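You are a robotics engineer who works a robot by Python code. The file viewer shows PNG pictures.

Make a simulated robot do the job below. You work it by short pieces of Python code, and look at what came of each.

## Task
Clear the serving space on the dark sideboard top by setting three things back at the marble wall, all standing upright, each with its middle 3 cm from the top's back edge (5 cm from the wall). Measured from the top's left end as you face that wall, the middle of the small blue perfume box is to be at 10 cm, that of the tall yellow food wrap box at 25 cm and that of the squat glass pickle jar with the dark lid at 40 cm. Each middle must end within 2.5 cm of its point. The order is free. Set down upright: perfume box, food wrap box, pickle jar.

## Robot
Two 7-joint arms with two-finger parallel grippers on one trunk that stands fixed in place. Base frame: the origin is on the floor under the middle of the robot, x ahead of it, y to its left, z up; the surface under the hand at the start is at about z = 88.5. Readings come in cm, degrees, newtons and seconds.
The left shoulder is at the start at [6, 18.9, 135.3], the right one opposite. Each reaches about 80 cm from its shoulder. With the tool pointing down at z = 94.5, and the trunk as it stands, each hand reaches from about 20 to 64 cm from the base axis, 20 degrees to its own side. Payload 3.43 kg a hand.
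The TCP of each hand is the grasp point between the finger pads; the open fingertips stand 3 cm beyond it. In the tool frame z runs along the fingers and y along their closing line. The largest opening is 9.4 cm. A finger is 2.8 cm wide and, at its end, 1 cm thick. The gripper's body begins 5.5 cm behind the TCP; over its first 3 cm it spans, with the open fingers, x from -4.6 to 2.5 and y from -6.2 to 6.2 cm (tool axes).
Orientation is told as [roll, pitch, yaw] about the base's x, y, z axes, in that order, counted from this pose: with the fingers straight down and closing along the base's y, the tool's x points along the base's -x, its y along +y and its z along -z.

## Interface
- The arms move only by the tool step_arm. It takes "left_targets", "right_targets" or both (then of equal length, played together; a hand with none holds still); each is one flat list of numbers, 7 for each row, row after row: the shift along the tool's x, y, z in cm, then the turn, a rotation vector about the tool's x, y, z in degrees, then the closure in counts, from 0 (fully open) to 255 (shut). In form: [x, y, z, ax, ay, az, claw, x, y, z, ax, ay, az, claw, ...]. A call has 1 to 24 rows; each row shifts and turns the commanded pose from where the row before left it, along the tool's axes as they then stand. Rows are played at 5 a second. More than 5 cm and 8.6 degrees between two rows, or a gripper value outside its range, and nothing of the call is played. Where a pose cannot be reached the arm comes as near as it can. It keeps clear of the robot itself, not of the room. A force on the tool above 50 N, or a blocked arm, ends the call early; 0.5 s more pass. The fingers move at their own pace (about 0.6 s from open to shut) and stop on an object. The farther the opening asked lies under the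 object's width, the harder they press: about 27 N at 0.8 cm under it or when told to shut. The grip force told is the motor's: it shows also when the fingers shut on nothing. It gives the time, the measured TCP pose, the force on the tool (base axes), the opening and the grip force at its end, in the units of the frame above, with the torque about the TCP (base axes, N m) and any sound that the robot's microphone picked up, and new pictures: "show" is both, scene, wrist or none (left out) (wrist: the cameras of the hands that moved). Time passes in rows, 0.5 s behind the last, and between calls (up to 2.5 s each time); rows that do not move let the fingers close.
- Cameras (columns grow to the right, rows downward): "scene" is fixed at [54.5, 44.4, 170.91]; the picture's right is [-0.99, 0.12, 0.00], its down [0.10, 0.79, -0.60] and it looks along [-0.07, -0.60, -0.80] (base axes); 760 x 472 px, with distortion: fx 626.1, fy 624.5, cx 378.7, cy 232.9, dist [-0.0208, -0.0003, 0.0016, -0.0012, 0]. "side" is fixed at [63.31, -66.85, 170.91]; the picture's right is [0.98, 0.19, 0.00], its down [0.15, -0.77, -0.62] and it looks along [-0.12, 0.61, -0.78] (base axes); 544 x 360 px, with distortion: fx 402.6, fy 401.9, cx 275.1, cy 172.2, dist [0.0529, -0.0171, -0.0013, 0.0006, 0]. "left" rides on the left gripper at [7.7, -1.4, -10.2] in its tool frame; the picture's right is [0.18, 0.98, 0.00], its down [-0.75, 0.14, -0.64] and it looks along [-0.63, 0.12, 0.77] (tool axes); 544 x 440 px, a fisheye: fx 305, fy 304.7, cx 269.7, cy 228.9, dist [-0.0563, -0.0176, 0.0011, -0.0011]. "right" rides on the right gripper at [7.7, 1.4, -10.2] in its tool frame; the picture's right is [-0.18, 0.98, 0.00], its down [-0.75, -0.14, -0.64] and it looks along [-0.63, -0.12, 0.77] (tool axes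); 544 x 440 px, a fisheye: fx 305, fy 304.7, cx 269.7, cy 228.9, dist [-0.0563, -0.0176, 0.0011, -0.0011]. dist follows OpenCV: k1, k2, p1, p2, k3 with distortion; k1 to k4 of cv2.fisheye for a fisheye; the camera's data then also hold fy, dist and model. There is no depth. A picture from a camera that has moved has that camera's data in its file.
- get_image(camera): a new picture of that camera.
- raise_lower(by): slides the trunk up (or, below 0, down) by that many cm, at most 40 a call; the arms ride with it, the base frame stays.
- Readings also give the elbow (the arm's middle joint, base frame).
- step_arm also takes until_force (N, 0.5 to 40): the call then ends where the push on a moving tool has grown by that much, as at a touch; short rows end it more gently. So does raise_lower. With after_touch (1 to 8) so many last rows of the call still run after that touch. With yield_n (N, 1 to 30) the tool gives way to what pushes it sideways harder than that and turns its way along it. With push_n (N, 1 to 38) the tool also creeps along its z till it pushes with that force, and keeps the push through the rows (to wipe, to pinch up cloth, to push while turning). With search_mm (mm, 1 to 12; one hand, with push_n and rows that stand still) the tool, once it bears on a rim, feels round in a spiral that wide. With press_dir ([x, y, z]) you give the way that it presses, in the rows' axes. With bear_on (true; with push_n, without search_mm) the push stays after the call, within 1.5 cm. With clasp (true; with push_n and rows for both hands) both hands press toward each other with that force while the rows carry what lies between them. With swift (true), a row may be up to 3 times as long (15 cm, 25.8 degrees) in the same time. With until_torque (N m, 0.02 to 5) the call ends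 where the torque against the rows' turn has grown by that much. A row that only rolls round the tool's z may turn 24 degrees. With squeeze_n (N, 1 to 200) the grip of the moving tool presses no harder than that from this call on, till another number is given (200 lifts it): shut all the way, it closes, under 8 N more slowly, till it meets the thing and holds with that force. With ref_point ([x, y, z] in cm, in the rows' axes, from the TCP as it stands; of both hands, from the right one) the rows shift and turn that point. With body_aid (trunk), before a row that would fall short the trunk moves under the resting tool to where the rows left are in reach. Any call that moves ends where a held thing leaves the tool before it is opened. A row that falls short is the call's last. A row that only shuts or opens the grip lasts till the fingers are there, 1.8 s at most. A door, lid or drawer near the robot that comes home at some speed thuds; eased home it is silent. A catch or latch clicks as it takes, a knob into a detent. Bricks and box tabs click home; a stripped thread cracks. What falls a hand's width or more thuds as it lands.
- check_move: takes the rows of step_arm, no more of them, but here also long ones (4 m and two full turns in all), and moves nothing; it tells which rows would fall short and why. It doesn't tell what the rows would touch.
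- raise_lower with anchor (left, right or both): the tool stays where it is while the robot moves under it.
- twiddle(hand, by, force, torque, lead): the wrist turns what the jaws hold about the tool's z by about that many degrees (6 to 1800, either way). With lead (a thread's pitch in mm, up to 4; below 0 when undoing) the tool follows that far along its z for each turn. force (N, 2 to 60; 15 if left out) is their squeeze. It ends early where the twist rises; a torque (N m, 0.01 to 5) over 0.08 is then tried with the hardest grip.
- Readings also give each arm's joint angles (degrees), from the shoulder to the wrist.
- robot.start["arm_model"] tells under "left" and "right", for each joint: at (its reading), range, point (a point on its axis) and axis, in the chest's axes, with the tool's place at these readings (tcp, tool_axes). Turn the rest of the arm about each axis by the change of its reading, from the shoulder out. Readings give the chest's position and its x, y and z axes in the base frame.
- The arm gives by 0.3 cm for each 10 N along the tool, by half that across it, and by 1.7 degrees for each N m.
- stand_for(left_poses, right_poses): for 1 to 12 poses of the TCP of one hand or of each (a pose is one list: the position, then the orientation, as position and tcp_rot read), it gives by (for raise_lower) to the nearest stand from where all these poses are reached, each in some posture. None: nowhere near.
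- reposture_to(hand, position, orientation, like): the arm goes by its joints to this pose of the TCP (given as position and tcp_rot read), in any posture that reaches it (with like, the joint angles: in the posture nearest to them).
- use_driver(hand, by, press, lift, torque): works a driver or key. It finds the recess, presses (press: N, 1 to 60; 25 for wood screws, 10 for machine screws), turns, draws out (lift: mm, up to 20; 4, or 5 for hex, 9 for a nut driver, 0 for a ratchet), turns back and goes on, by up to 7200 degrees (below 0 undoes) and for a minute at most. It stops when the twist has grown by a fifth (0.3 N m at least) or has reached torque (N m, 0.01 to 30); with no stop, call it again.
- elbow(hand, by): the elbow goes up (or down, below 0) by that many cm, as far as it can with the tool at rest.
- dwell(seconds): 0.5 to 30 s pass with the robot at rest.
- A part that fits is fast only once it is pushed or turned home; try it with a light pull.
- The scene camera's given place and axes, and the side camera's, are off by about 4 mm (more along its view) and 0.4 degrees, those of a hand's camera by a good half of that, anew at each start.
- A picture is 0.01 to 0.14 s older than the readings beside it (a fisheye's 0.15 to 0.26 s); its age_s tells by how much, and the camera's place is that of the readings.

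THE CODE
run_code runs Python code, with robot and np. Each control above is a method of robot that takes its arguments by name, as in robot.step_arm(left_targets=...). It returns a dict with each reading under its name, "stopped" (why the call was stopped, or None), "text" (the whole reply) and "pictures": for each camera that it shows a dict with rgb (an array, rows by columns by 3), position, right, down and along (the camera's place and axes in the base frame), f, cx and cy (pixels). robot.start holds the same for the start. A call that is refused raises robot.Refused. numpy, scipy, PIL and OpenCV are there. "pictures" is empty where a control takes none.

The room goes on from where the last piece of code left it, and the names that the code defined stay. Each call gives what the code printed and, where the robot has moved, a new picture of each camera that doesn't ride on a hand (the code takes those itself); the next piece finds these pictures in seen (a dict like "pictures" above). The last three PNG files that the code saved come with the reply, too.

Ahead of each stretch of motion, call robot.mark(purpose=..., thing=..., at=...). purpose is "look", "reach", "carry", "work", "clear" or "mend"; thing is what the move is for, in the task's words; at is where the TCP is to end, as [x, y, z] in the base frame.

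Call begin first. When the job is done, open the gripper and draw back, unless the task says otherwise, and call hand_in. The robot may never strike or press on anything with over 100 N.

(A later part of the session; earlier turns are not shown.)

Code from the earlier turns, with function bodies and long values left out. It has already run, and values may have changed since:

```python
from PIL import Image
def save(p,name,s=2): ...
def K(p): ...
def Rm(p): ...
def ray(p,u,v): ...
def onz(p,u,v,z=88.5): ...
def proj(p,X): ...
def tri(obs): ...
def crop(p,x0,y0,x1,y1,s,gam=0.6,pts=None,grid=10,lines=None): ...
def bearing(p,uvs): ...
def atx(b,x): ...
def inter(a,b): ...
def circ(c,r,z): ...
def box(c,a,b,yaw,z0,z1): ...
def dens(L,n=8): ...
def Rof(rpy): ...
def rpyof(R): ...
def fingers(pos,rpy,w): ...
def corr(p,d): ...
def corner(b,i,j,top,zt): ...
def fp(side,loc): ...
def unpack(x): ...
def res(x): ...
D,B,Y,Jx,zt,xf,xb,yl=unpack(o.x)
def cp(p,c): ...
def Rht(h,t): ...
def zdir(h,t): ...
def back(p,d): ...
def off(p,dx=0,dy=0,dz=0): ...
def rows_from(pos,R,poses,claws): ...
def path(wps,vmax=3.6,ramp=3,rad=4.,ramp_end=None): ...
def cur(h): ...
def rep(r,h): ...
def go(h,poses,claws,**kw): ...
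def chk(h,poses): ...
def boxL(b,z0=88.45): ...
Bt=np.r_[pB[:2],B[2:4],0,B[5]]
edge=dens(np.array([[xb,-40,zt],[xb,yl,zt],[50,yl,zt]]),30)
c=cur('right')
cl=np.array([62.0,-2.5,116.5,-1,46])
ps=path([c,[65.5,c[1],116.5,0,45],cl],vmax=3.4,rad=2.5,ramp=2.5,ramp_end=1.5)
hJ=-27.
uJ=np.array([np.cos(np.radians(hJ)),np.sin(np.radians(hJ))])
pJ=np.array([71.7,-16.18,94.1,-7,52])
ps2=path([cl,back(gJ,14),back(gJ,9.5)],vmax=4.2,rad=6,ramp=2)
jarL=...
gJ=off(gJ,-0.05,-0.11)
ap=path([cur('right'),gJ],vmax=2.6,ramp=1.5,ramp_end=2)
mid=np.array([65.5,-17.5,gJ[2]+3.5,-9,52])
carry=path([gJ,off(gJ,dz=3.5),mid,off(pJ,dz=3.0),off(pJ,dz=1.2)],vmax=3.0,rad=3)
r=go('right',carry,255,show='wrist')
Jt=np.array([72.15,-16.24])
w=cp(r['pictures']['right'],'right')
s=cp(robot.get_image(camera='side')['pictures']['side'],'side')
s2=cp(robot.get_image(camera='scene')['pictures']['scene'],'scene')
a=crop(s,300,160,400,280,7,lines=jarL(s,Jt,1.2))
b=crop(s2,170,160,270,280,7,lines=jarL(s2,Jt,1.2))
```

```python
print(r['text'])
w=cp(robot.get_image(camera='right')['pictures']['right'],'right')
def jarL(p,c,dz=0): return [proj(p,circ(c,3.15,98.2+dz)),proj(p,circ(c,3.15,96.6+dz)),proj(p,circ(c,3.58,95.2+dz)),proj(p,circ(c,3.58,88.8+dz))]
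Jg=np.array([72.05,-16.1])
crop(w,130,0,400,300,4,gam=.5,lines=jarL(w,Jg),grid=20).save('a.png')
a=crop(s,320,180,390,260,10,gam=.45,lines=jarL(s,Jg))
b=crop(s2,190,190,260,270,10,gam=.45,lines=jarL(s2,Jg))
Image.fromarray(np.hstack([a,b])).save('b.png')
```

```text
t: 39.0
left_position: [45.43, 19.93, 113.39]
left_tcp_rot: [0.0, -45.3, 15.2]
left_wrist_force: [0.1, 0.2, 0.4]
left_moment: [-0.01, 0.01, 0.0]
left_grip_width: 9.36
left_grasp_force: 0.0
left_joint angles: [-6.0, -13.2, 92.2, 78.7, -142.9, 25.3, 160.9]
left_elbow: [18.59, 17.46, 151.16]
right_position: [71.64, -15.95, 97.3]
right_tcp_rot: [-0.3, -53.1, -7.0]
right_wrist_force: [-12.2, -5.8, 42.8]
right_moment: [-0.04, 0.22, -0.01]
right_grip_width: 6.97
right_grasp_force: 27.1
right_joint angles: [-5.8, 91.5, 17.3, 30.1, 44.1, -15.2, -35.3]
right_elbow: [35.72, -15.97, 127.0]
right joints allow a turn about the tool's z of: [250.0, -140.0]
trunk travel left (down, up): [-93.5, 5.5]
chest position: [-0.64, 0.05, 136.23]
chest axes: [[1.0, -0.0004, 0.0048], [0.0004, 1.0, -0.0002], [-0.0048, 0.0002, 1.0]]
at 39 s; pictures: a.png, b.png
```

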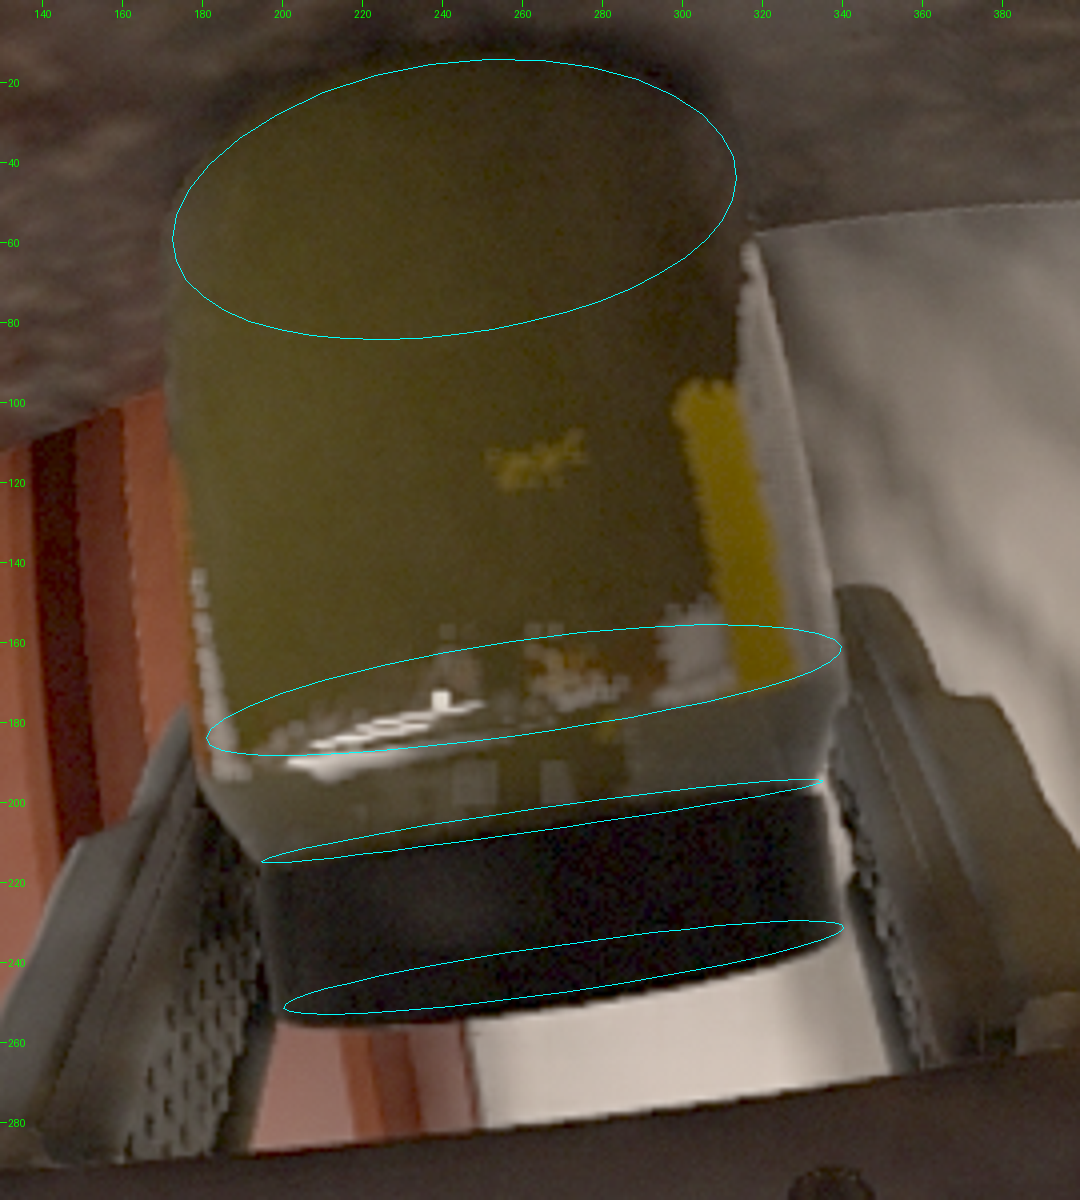

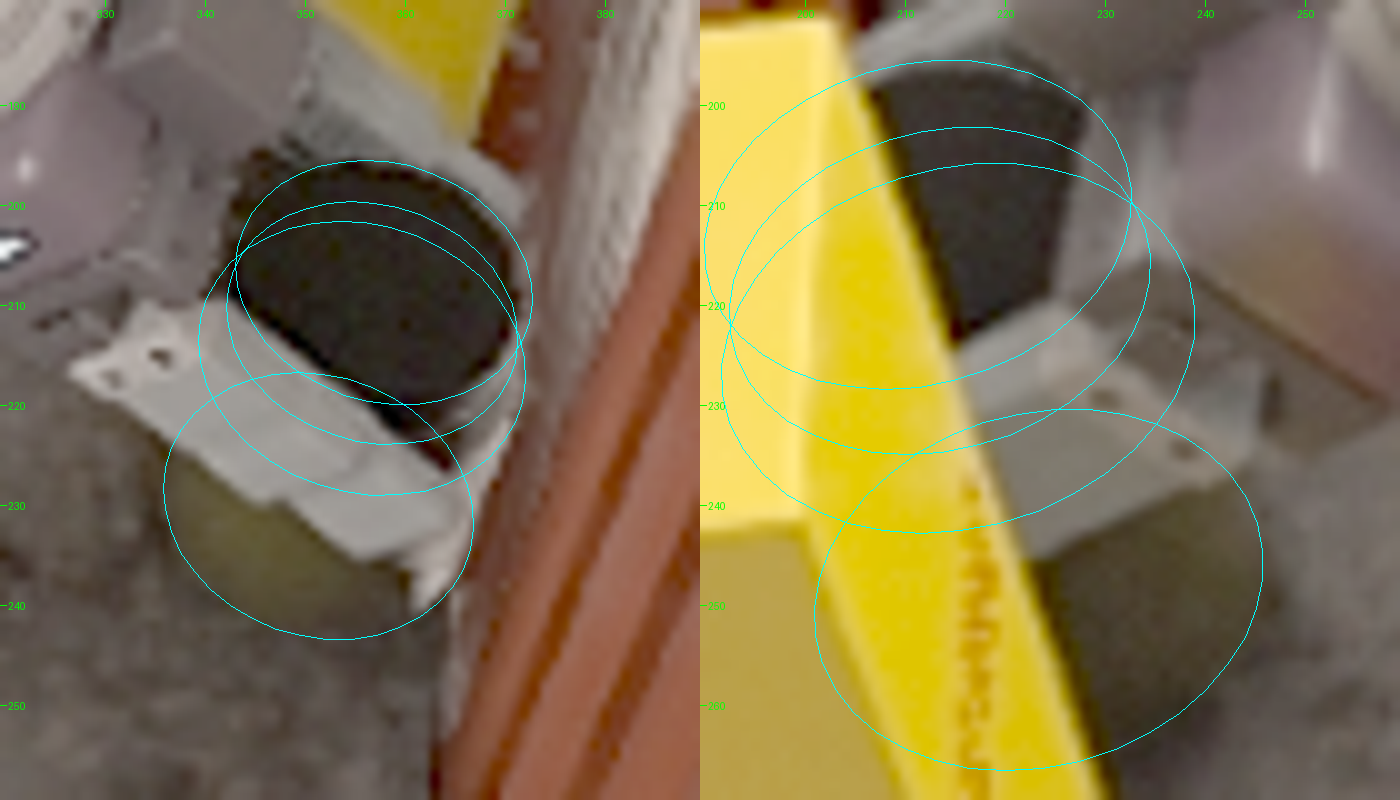

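```python
c=cur('right'); print(c)
e=np.array([71.65,-16.08,97.15,-7,52])
robot.mark(purpose='mend',thing='pickle jar',at=e[:3].tolist())
r=go('right',[c+(e-c)*t for t in (.35,.75,1)],255,show='wrist')
w=cp(r['pictures']['right'],'right')
crop(w,130,0,400,300,4,gam=.5,lines=jarL(w,Jg),grid=20).save('a.png')
```

```text
[ 71.7  -16.18  95.3   -7.    52.  ]
stopped: None t 39.8 {'position': [71.9, -15.83, 97.26], 'tcp_rot': [-0.4, -52.3, -6.9], 'wrist_force': [-0.6, -2.6, 9.7], 'moment': [-0.09, -0.17, -0.06], 'grip_width': 6.97, 'grasp_force': 26.9, 'joint angles': [-6.0, 88.3, 20.4, 31.3, 42.7, -15.7, -33.7], 'elbow': [35.7, -15.58, 128.43]} [0.14, -0.05, 136.23]
at 40 s; pictures: scene, side, a.png
```

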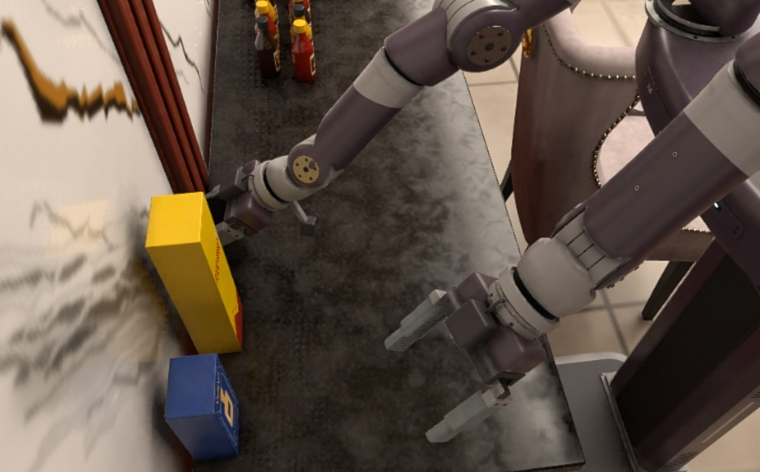

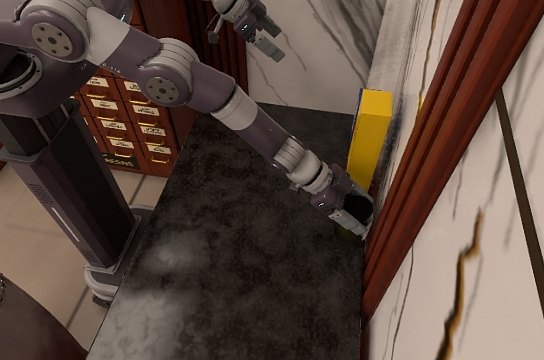

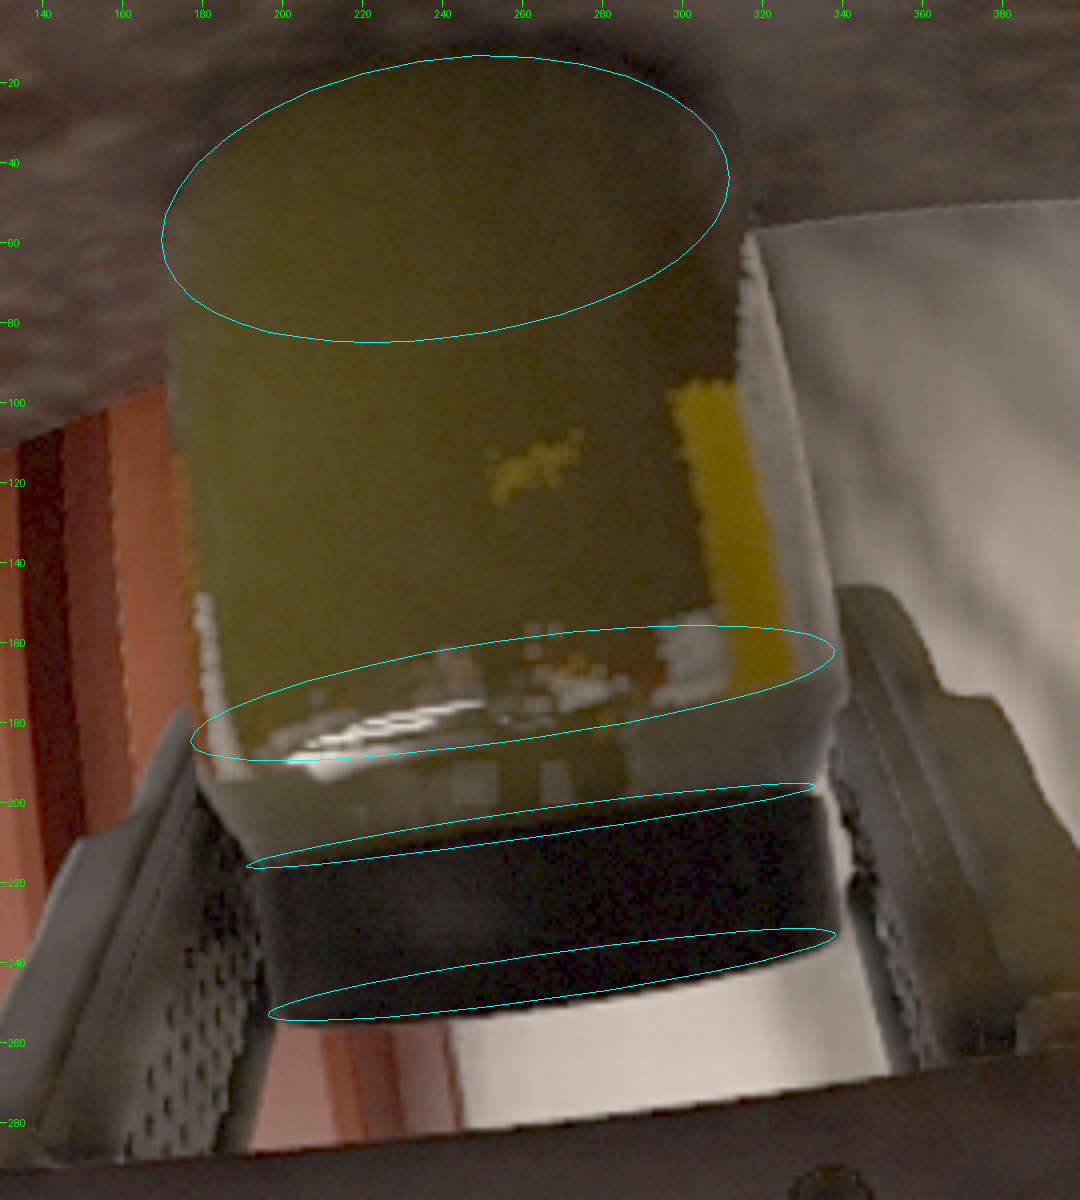

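```python
c=cur('right')
parkR=np.array([50,-19,111,-7,45.])
ps=path([c,back(c,10),parkR],vmax=3.6,rad=4)
chk('right',ps)
robot.mark(purpose='clear',thing='pickle jar',at=parkR[:3].tolist())
r=go('right',[c]+list(ps),0,show='wrist')
print(r['text'])
w=cp(r['pictures']['right'],'right')
Jt=np.array([72.25,-16.24]); Yt=np.r_[72.25,-1.24,Y[2:4],0,Y[5]]
edge=dens(np.array([[xb,-40,zt],[xb,yl,zt],[60,yl,zt]]),30)
crop(w,150,0,520,260,4,gam=.5,lines=jarL(w,Jt)+[proj(w,dens(L)) for L in boxL(Yt)+boxL(Bt)]+[proj(w,edge)],grid=20).save('a.png')
s=cp(robot.get_image(camera='side')['pictures']['side'],'side')
s2=cp(robot.get_image(camera='scene')['pictures']['scene'],'scene')
a=crop(s,300,70,420,270,6,gam=.5,lines=jarL(s,Jt)+[proj(s,dens(L)) for L in boxL(Yt)])
b=crop(s2,120,170,300,470,4,gam=.5,lines=jarL(s2,Jt)+[proj(s2,dens(L)) for L in boxL(Yt)+boxL(Bt)])
Image.fromarray(np.hstack([a,b])).save('b.png')
```

```text
every row is in reach
stopped: None t 43.6 {'position': [50.0, -18.68, 110.98], 'tcp_rot': [0.0, -45.1, -7.3], 'wrist_force': [1.0, 0.2, 0.3], 'moment': [0.03, -0.02, -0.03], 'grip_width': 9.39, 'grasp_force': 0.0, 'joint angles': [-3.9, 8.8, 73.7, 81.0, 16.3, -29.2, -6.4], 'elbow': [24.94, -17.52, 150.21]} [0.2, 0.09, 136.14]
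t: 43.6
left_position: [45.95, 19.88, 113.22]
left_tcp_rot: [0.2, -45.0, 15.1]
left_wrist_force: [0.1, 0.8, 0.5]
left_moment: [0.01, -0.02, -0.01]
left_grip_width: 9.36
left_grasp_force: 0.2
left_joint angles: [-6.1, -13.9, 91.9, 79.5, -142.6, 25.1, 160.6]
left_elbow: [18.36, 17.8, 151.59]
right_position: [50.0, -18.68, 110.98]
right_tcp_rot: [0.0, -45.1, -7.3]
right_wrist_force: [1.0, 0.2, 0.3]
right_moment: [0.03, -0.02, -0.03]
right_grip_width: 9.39
right_grasp_force: 0.0
right_joint angles: [-3.9, 8.8, 73.7, 81.0, 16.3, -29.2, -6.4]
right_elbow: [24.94, -17.52, 150.21]
right joints allow a turn about the tool's z of: [180.0, -170.0]
trunk travel left (down, up): [-93.5, 5.5]
chest position: [0.2, 0.09, 136.14]
chest axes: [[1.0, 0.0, -0.001], [0.0, 1.0, 0.0], [0.001, 0.0, 1.0]]
at 44 s; pictures: scene, side, a.png, b.png
```

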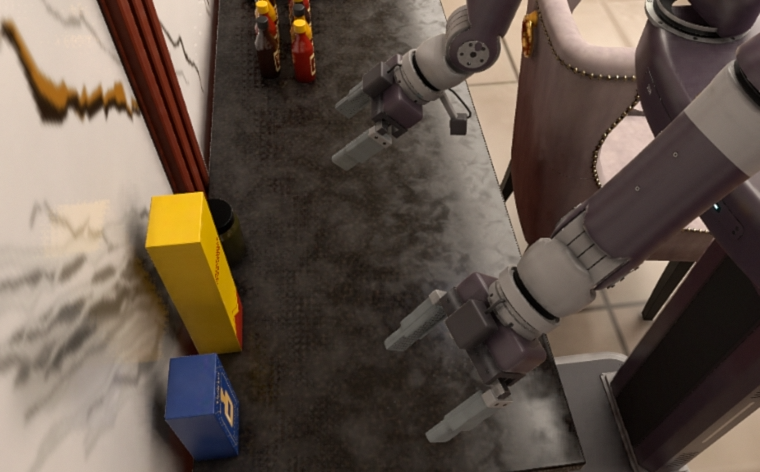

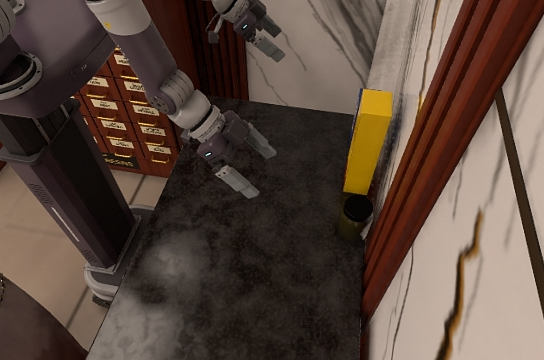

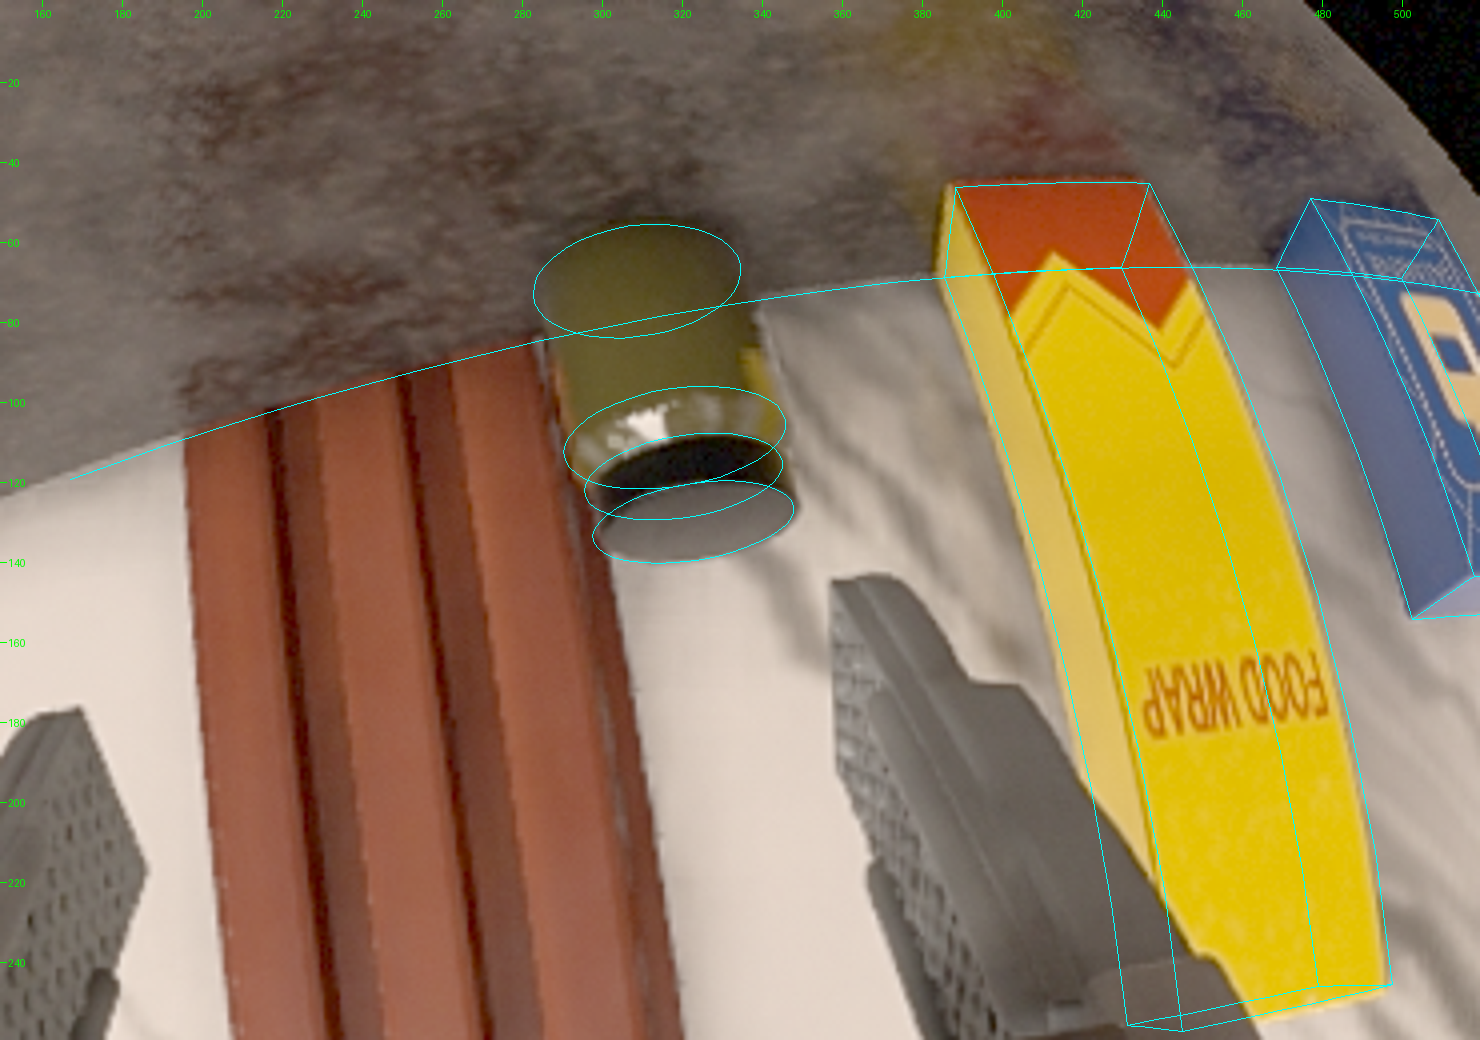

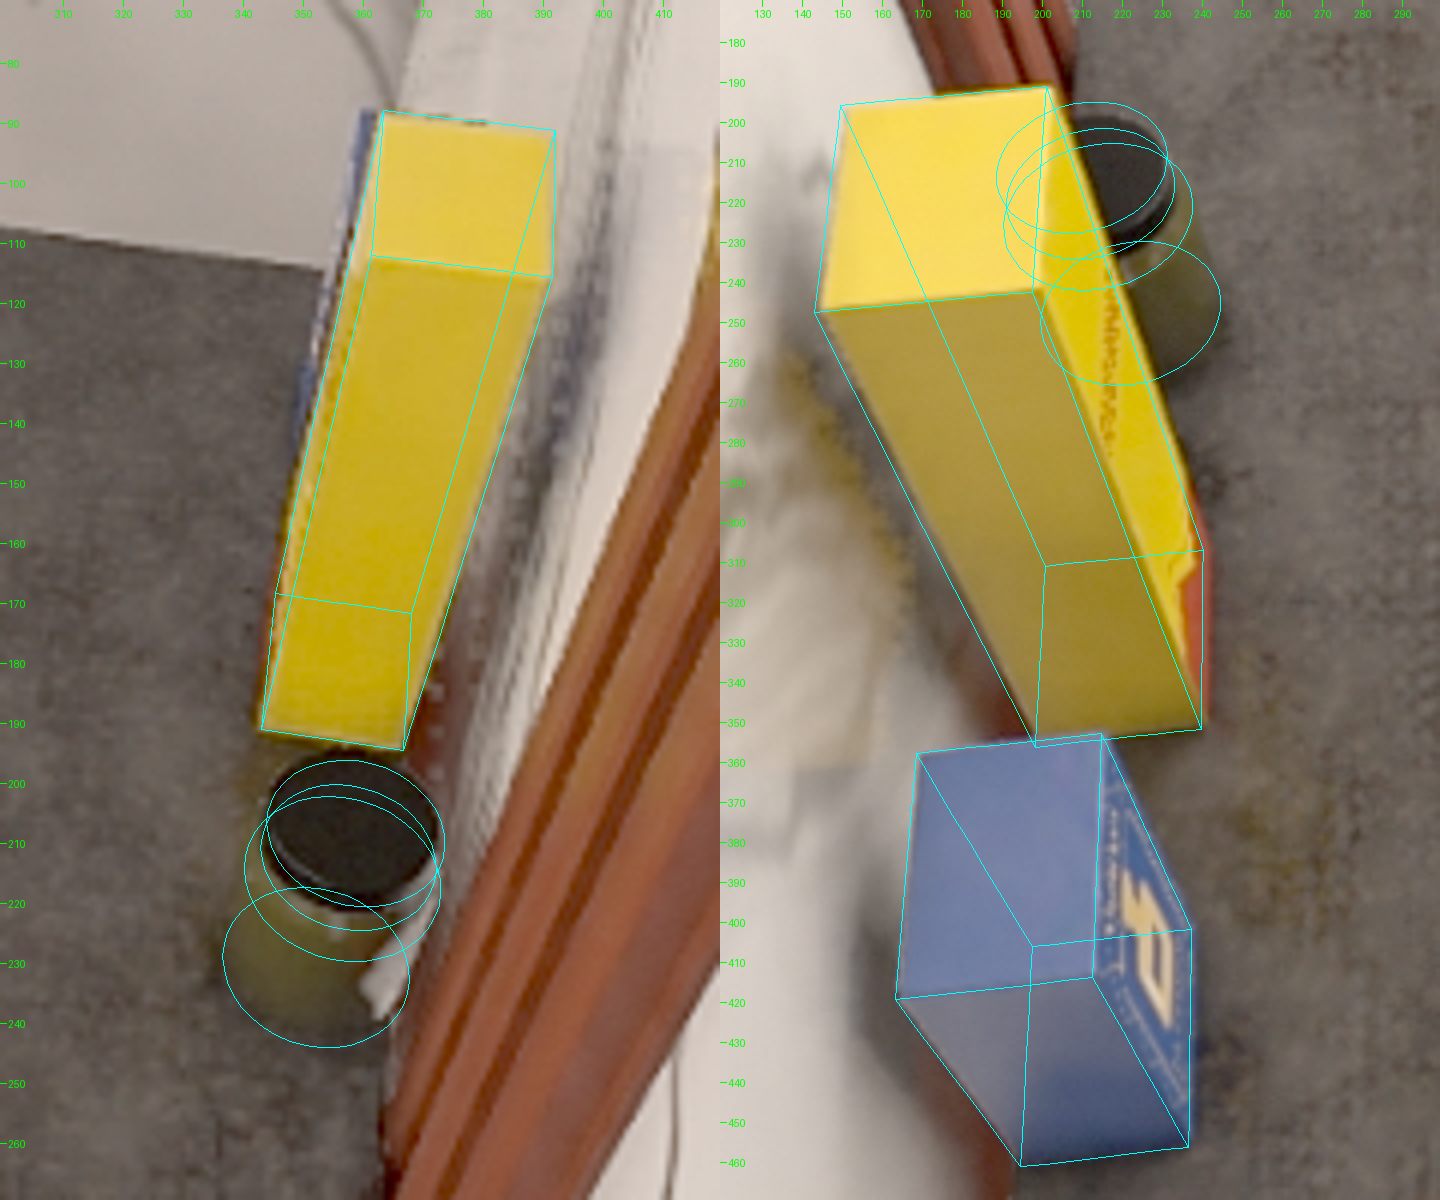

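Request:
hand_in()

```text
Handed in.
```

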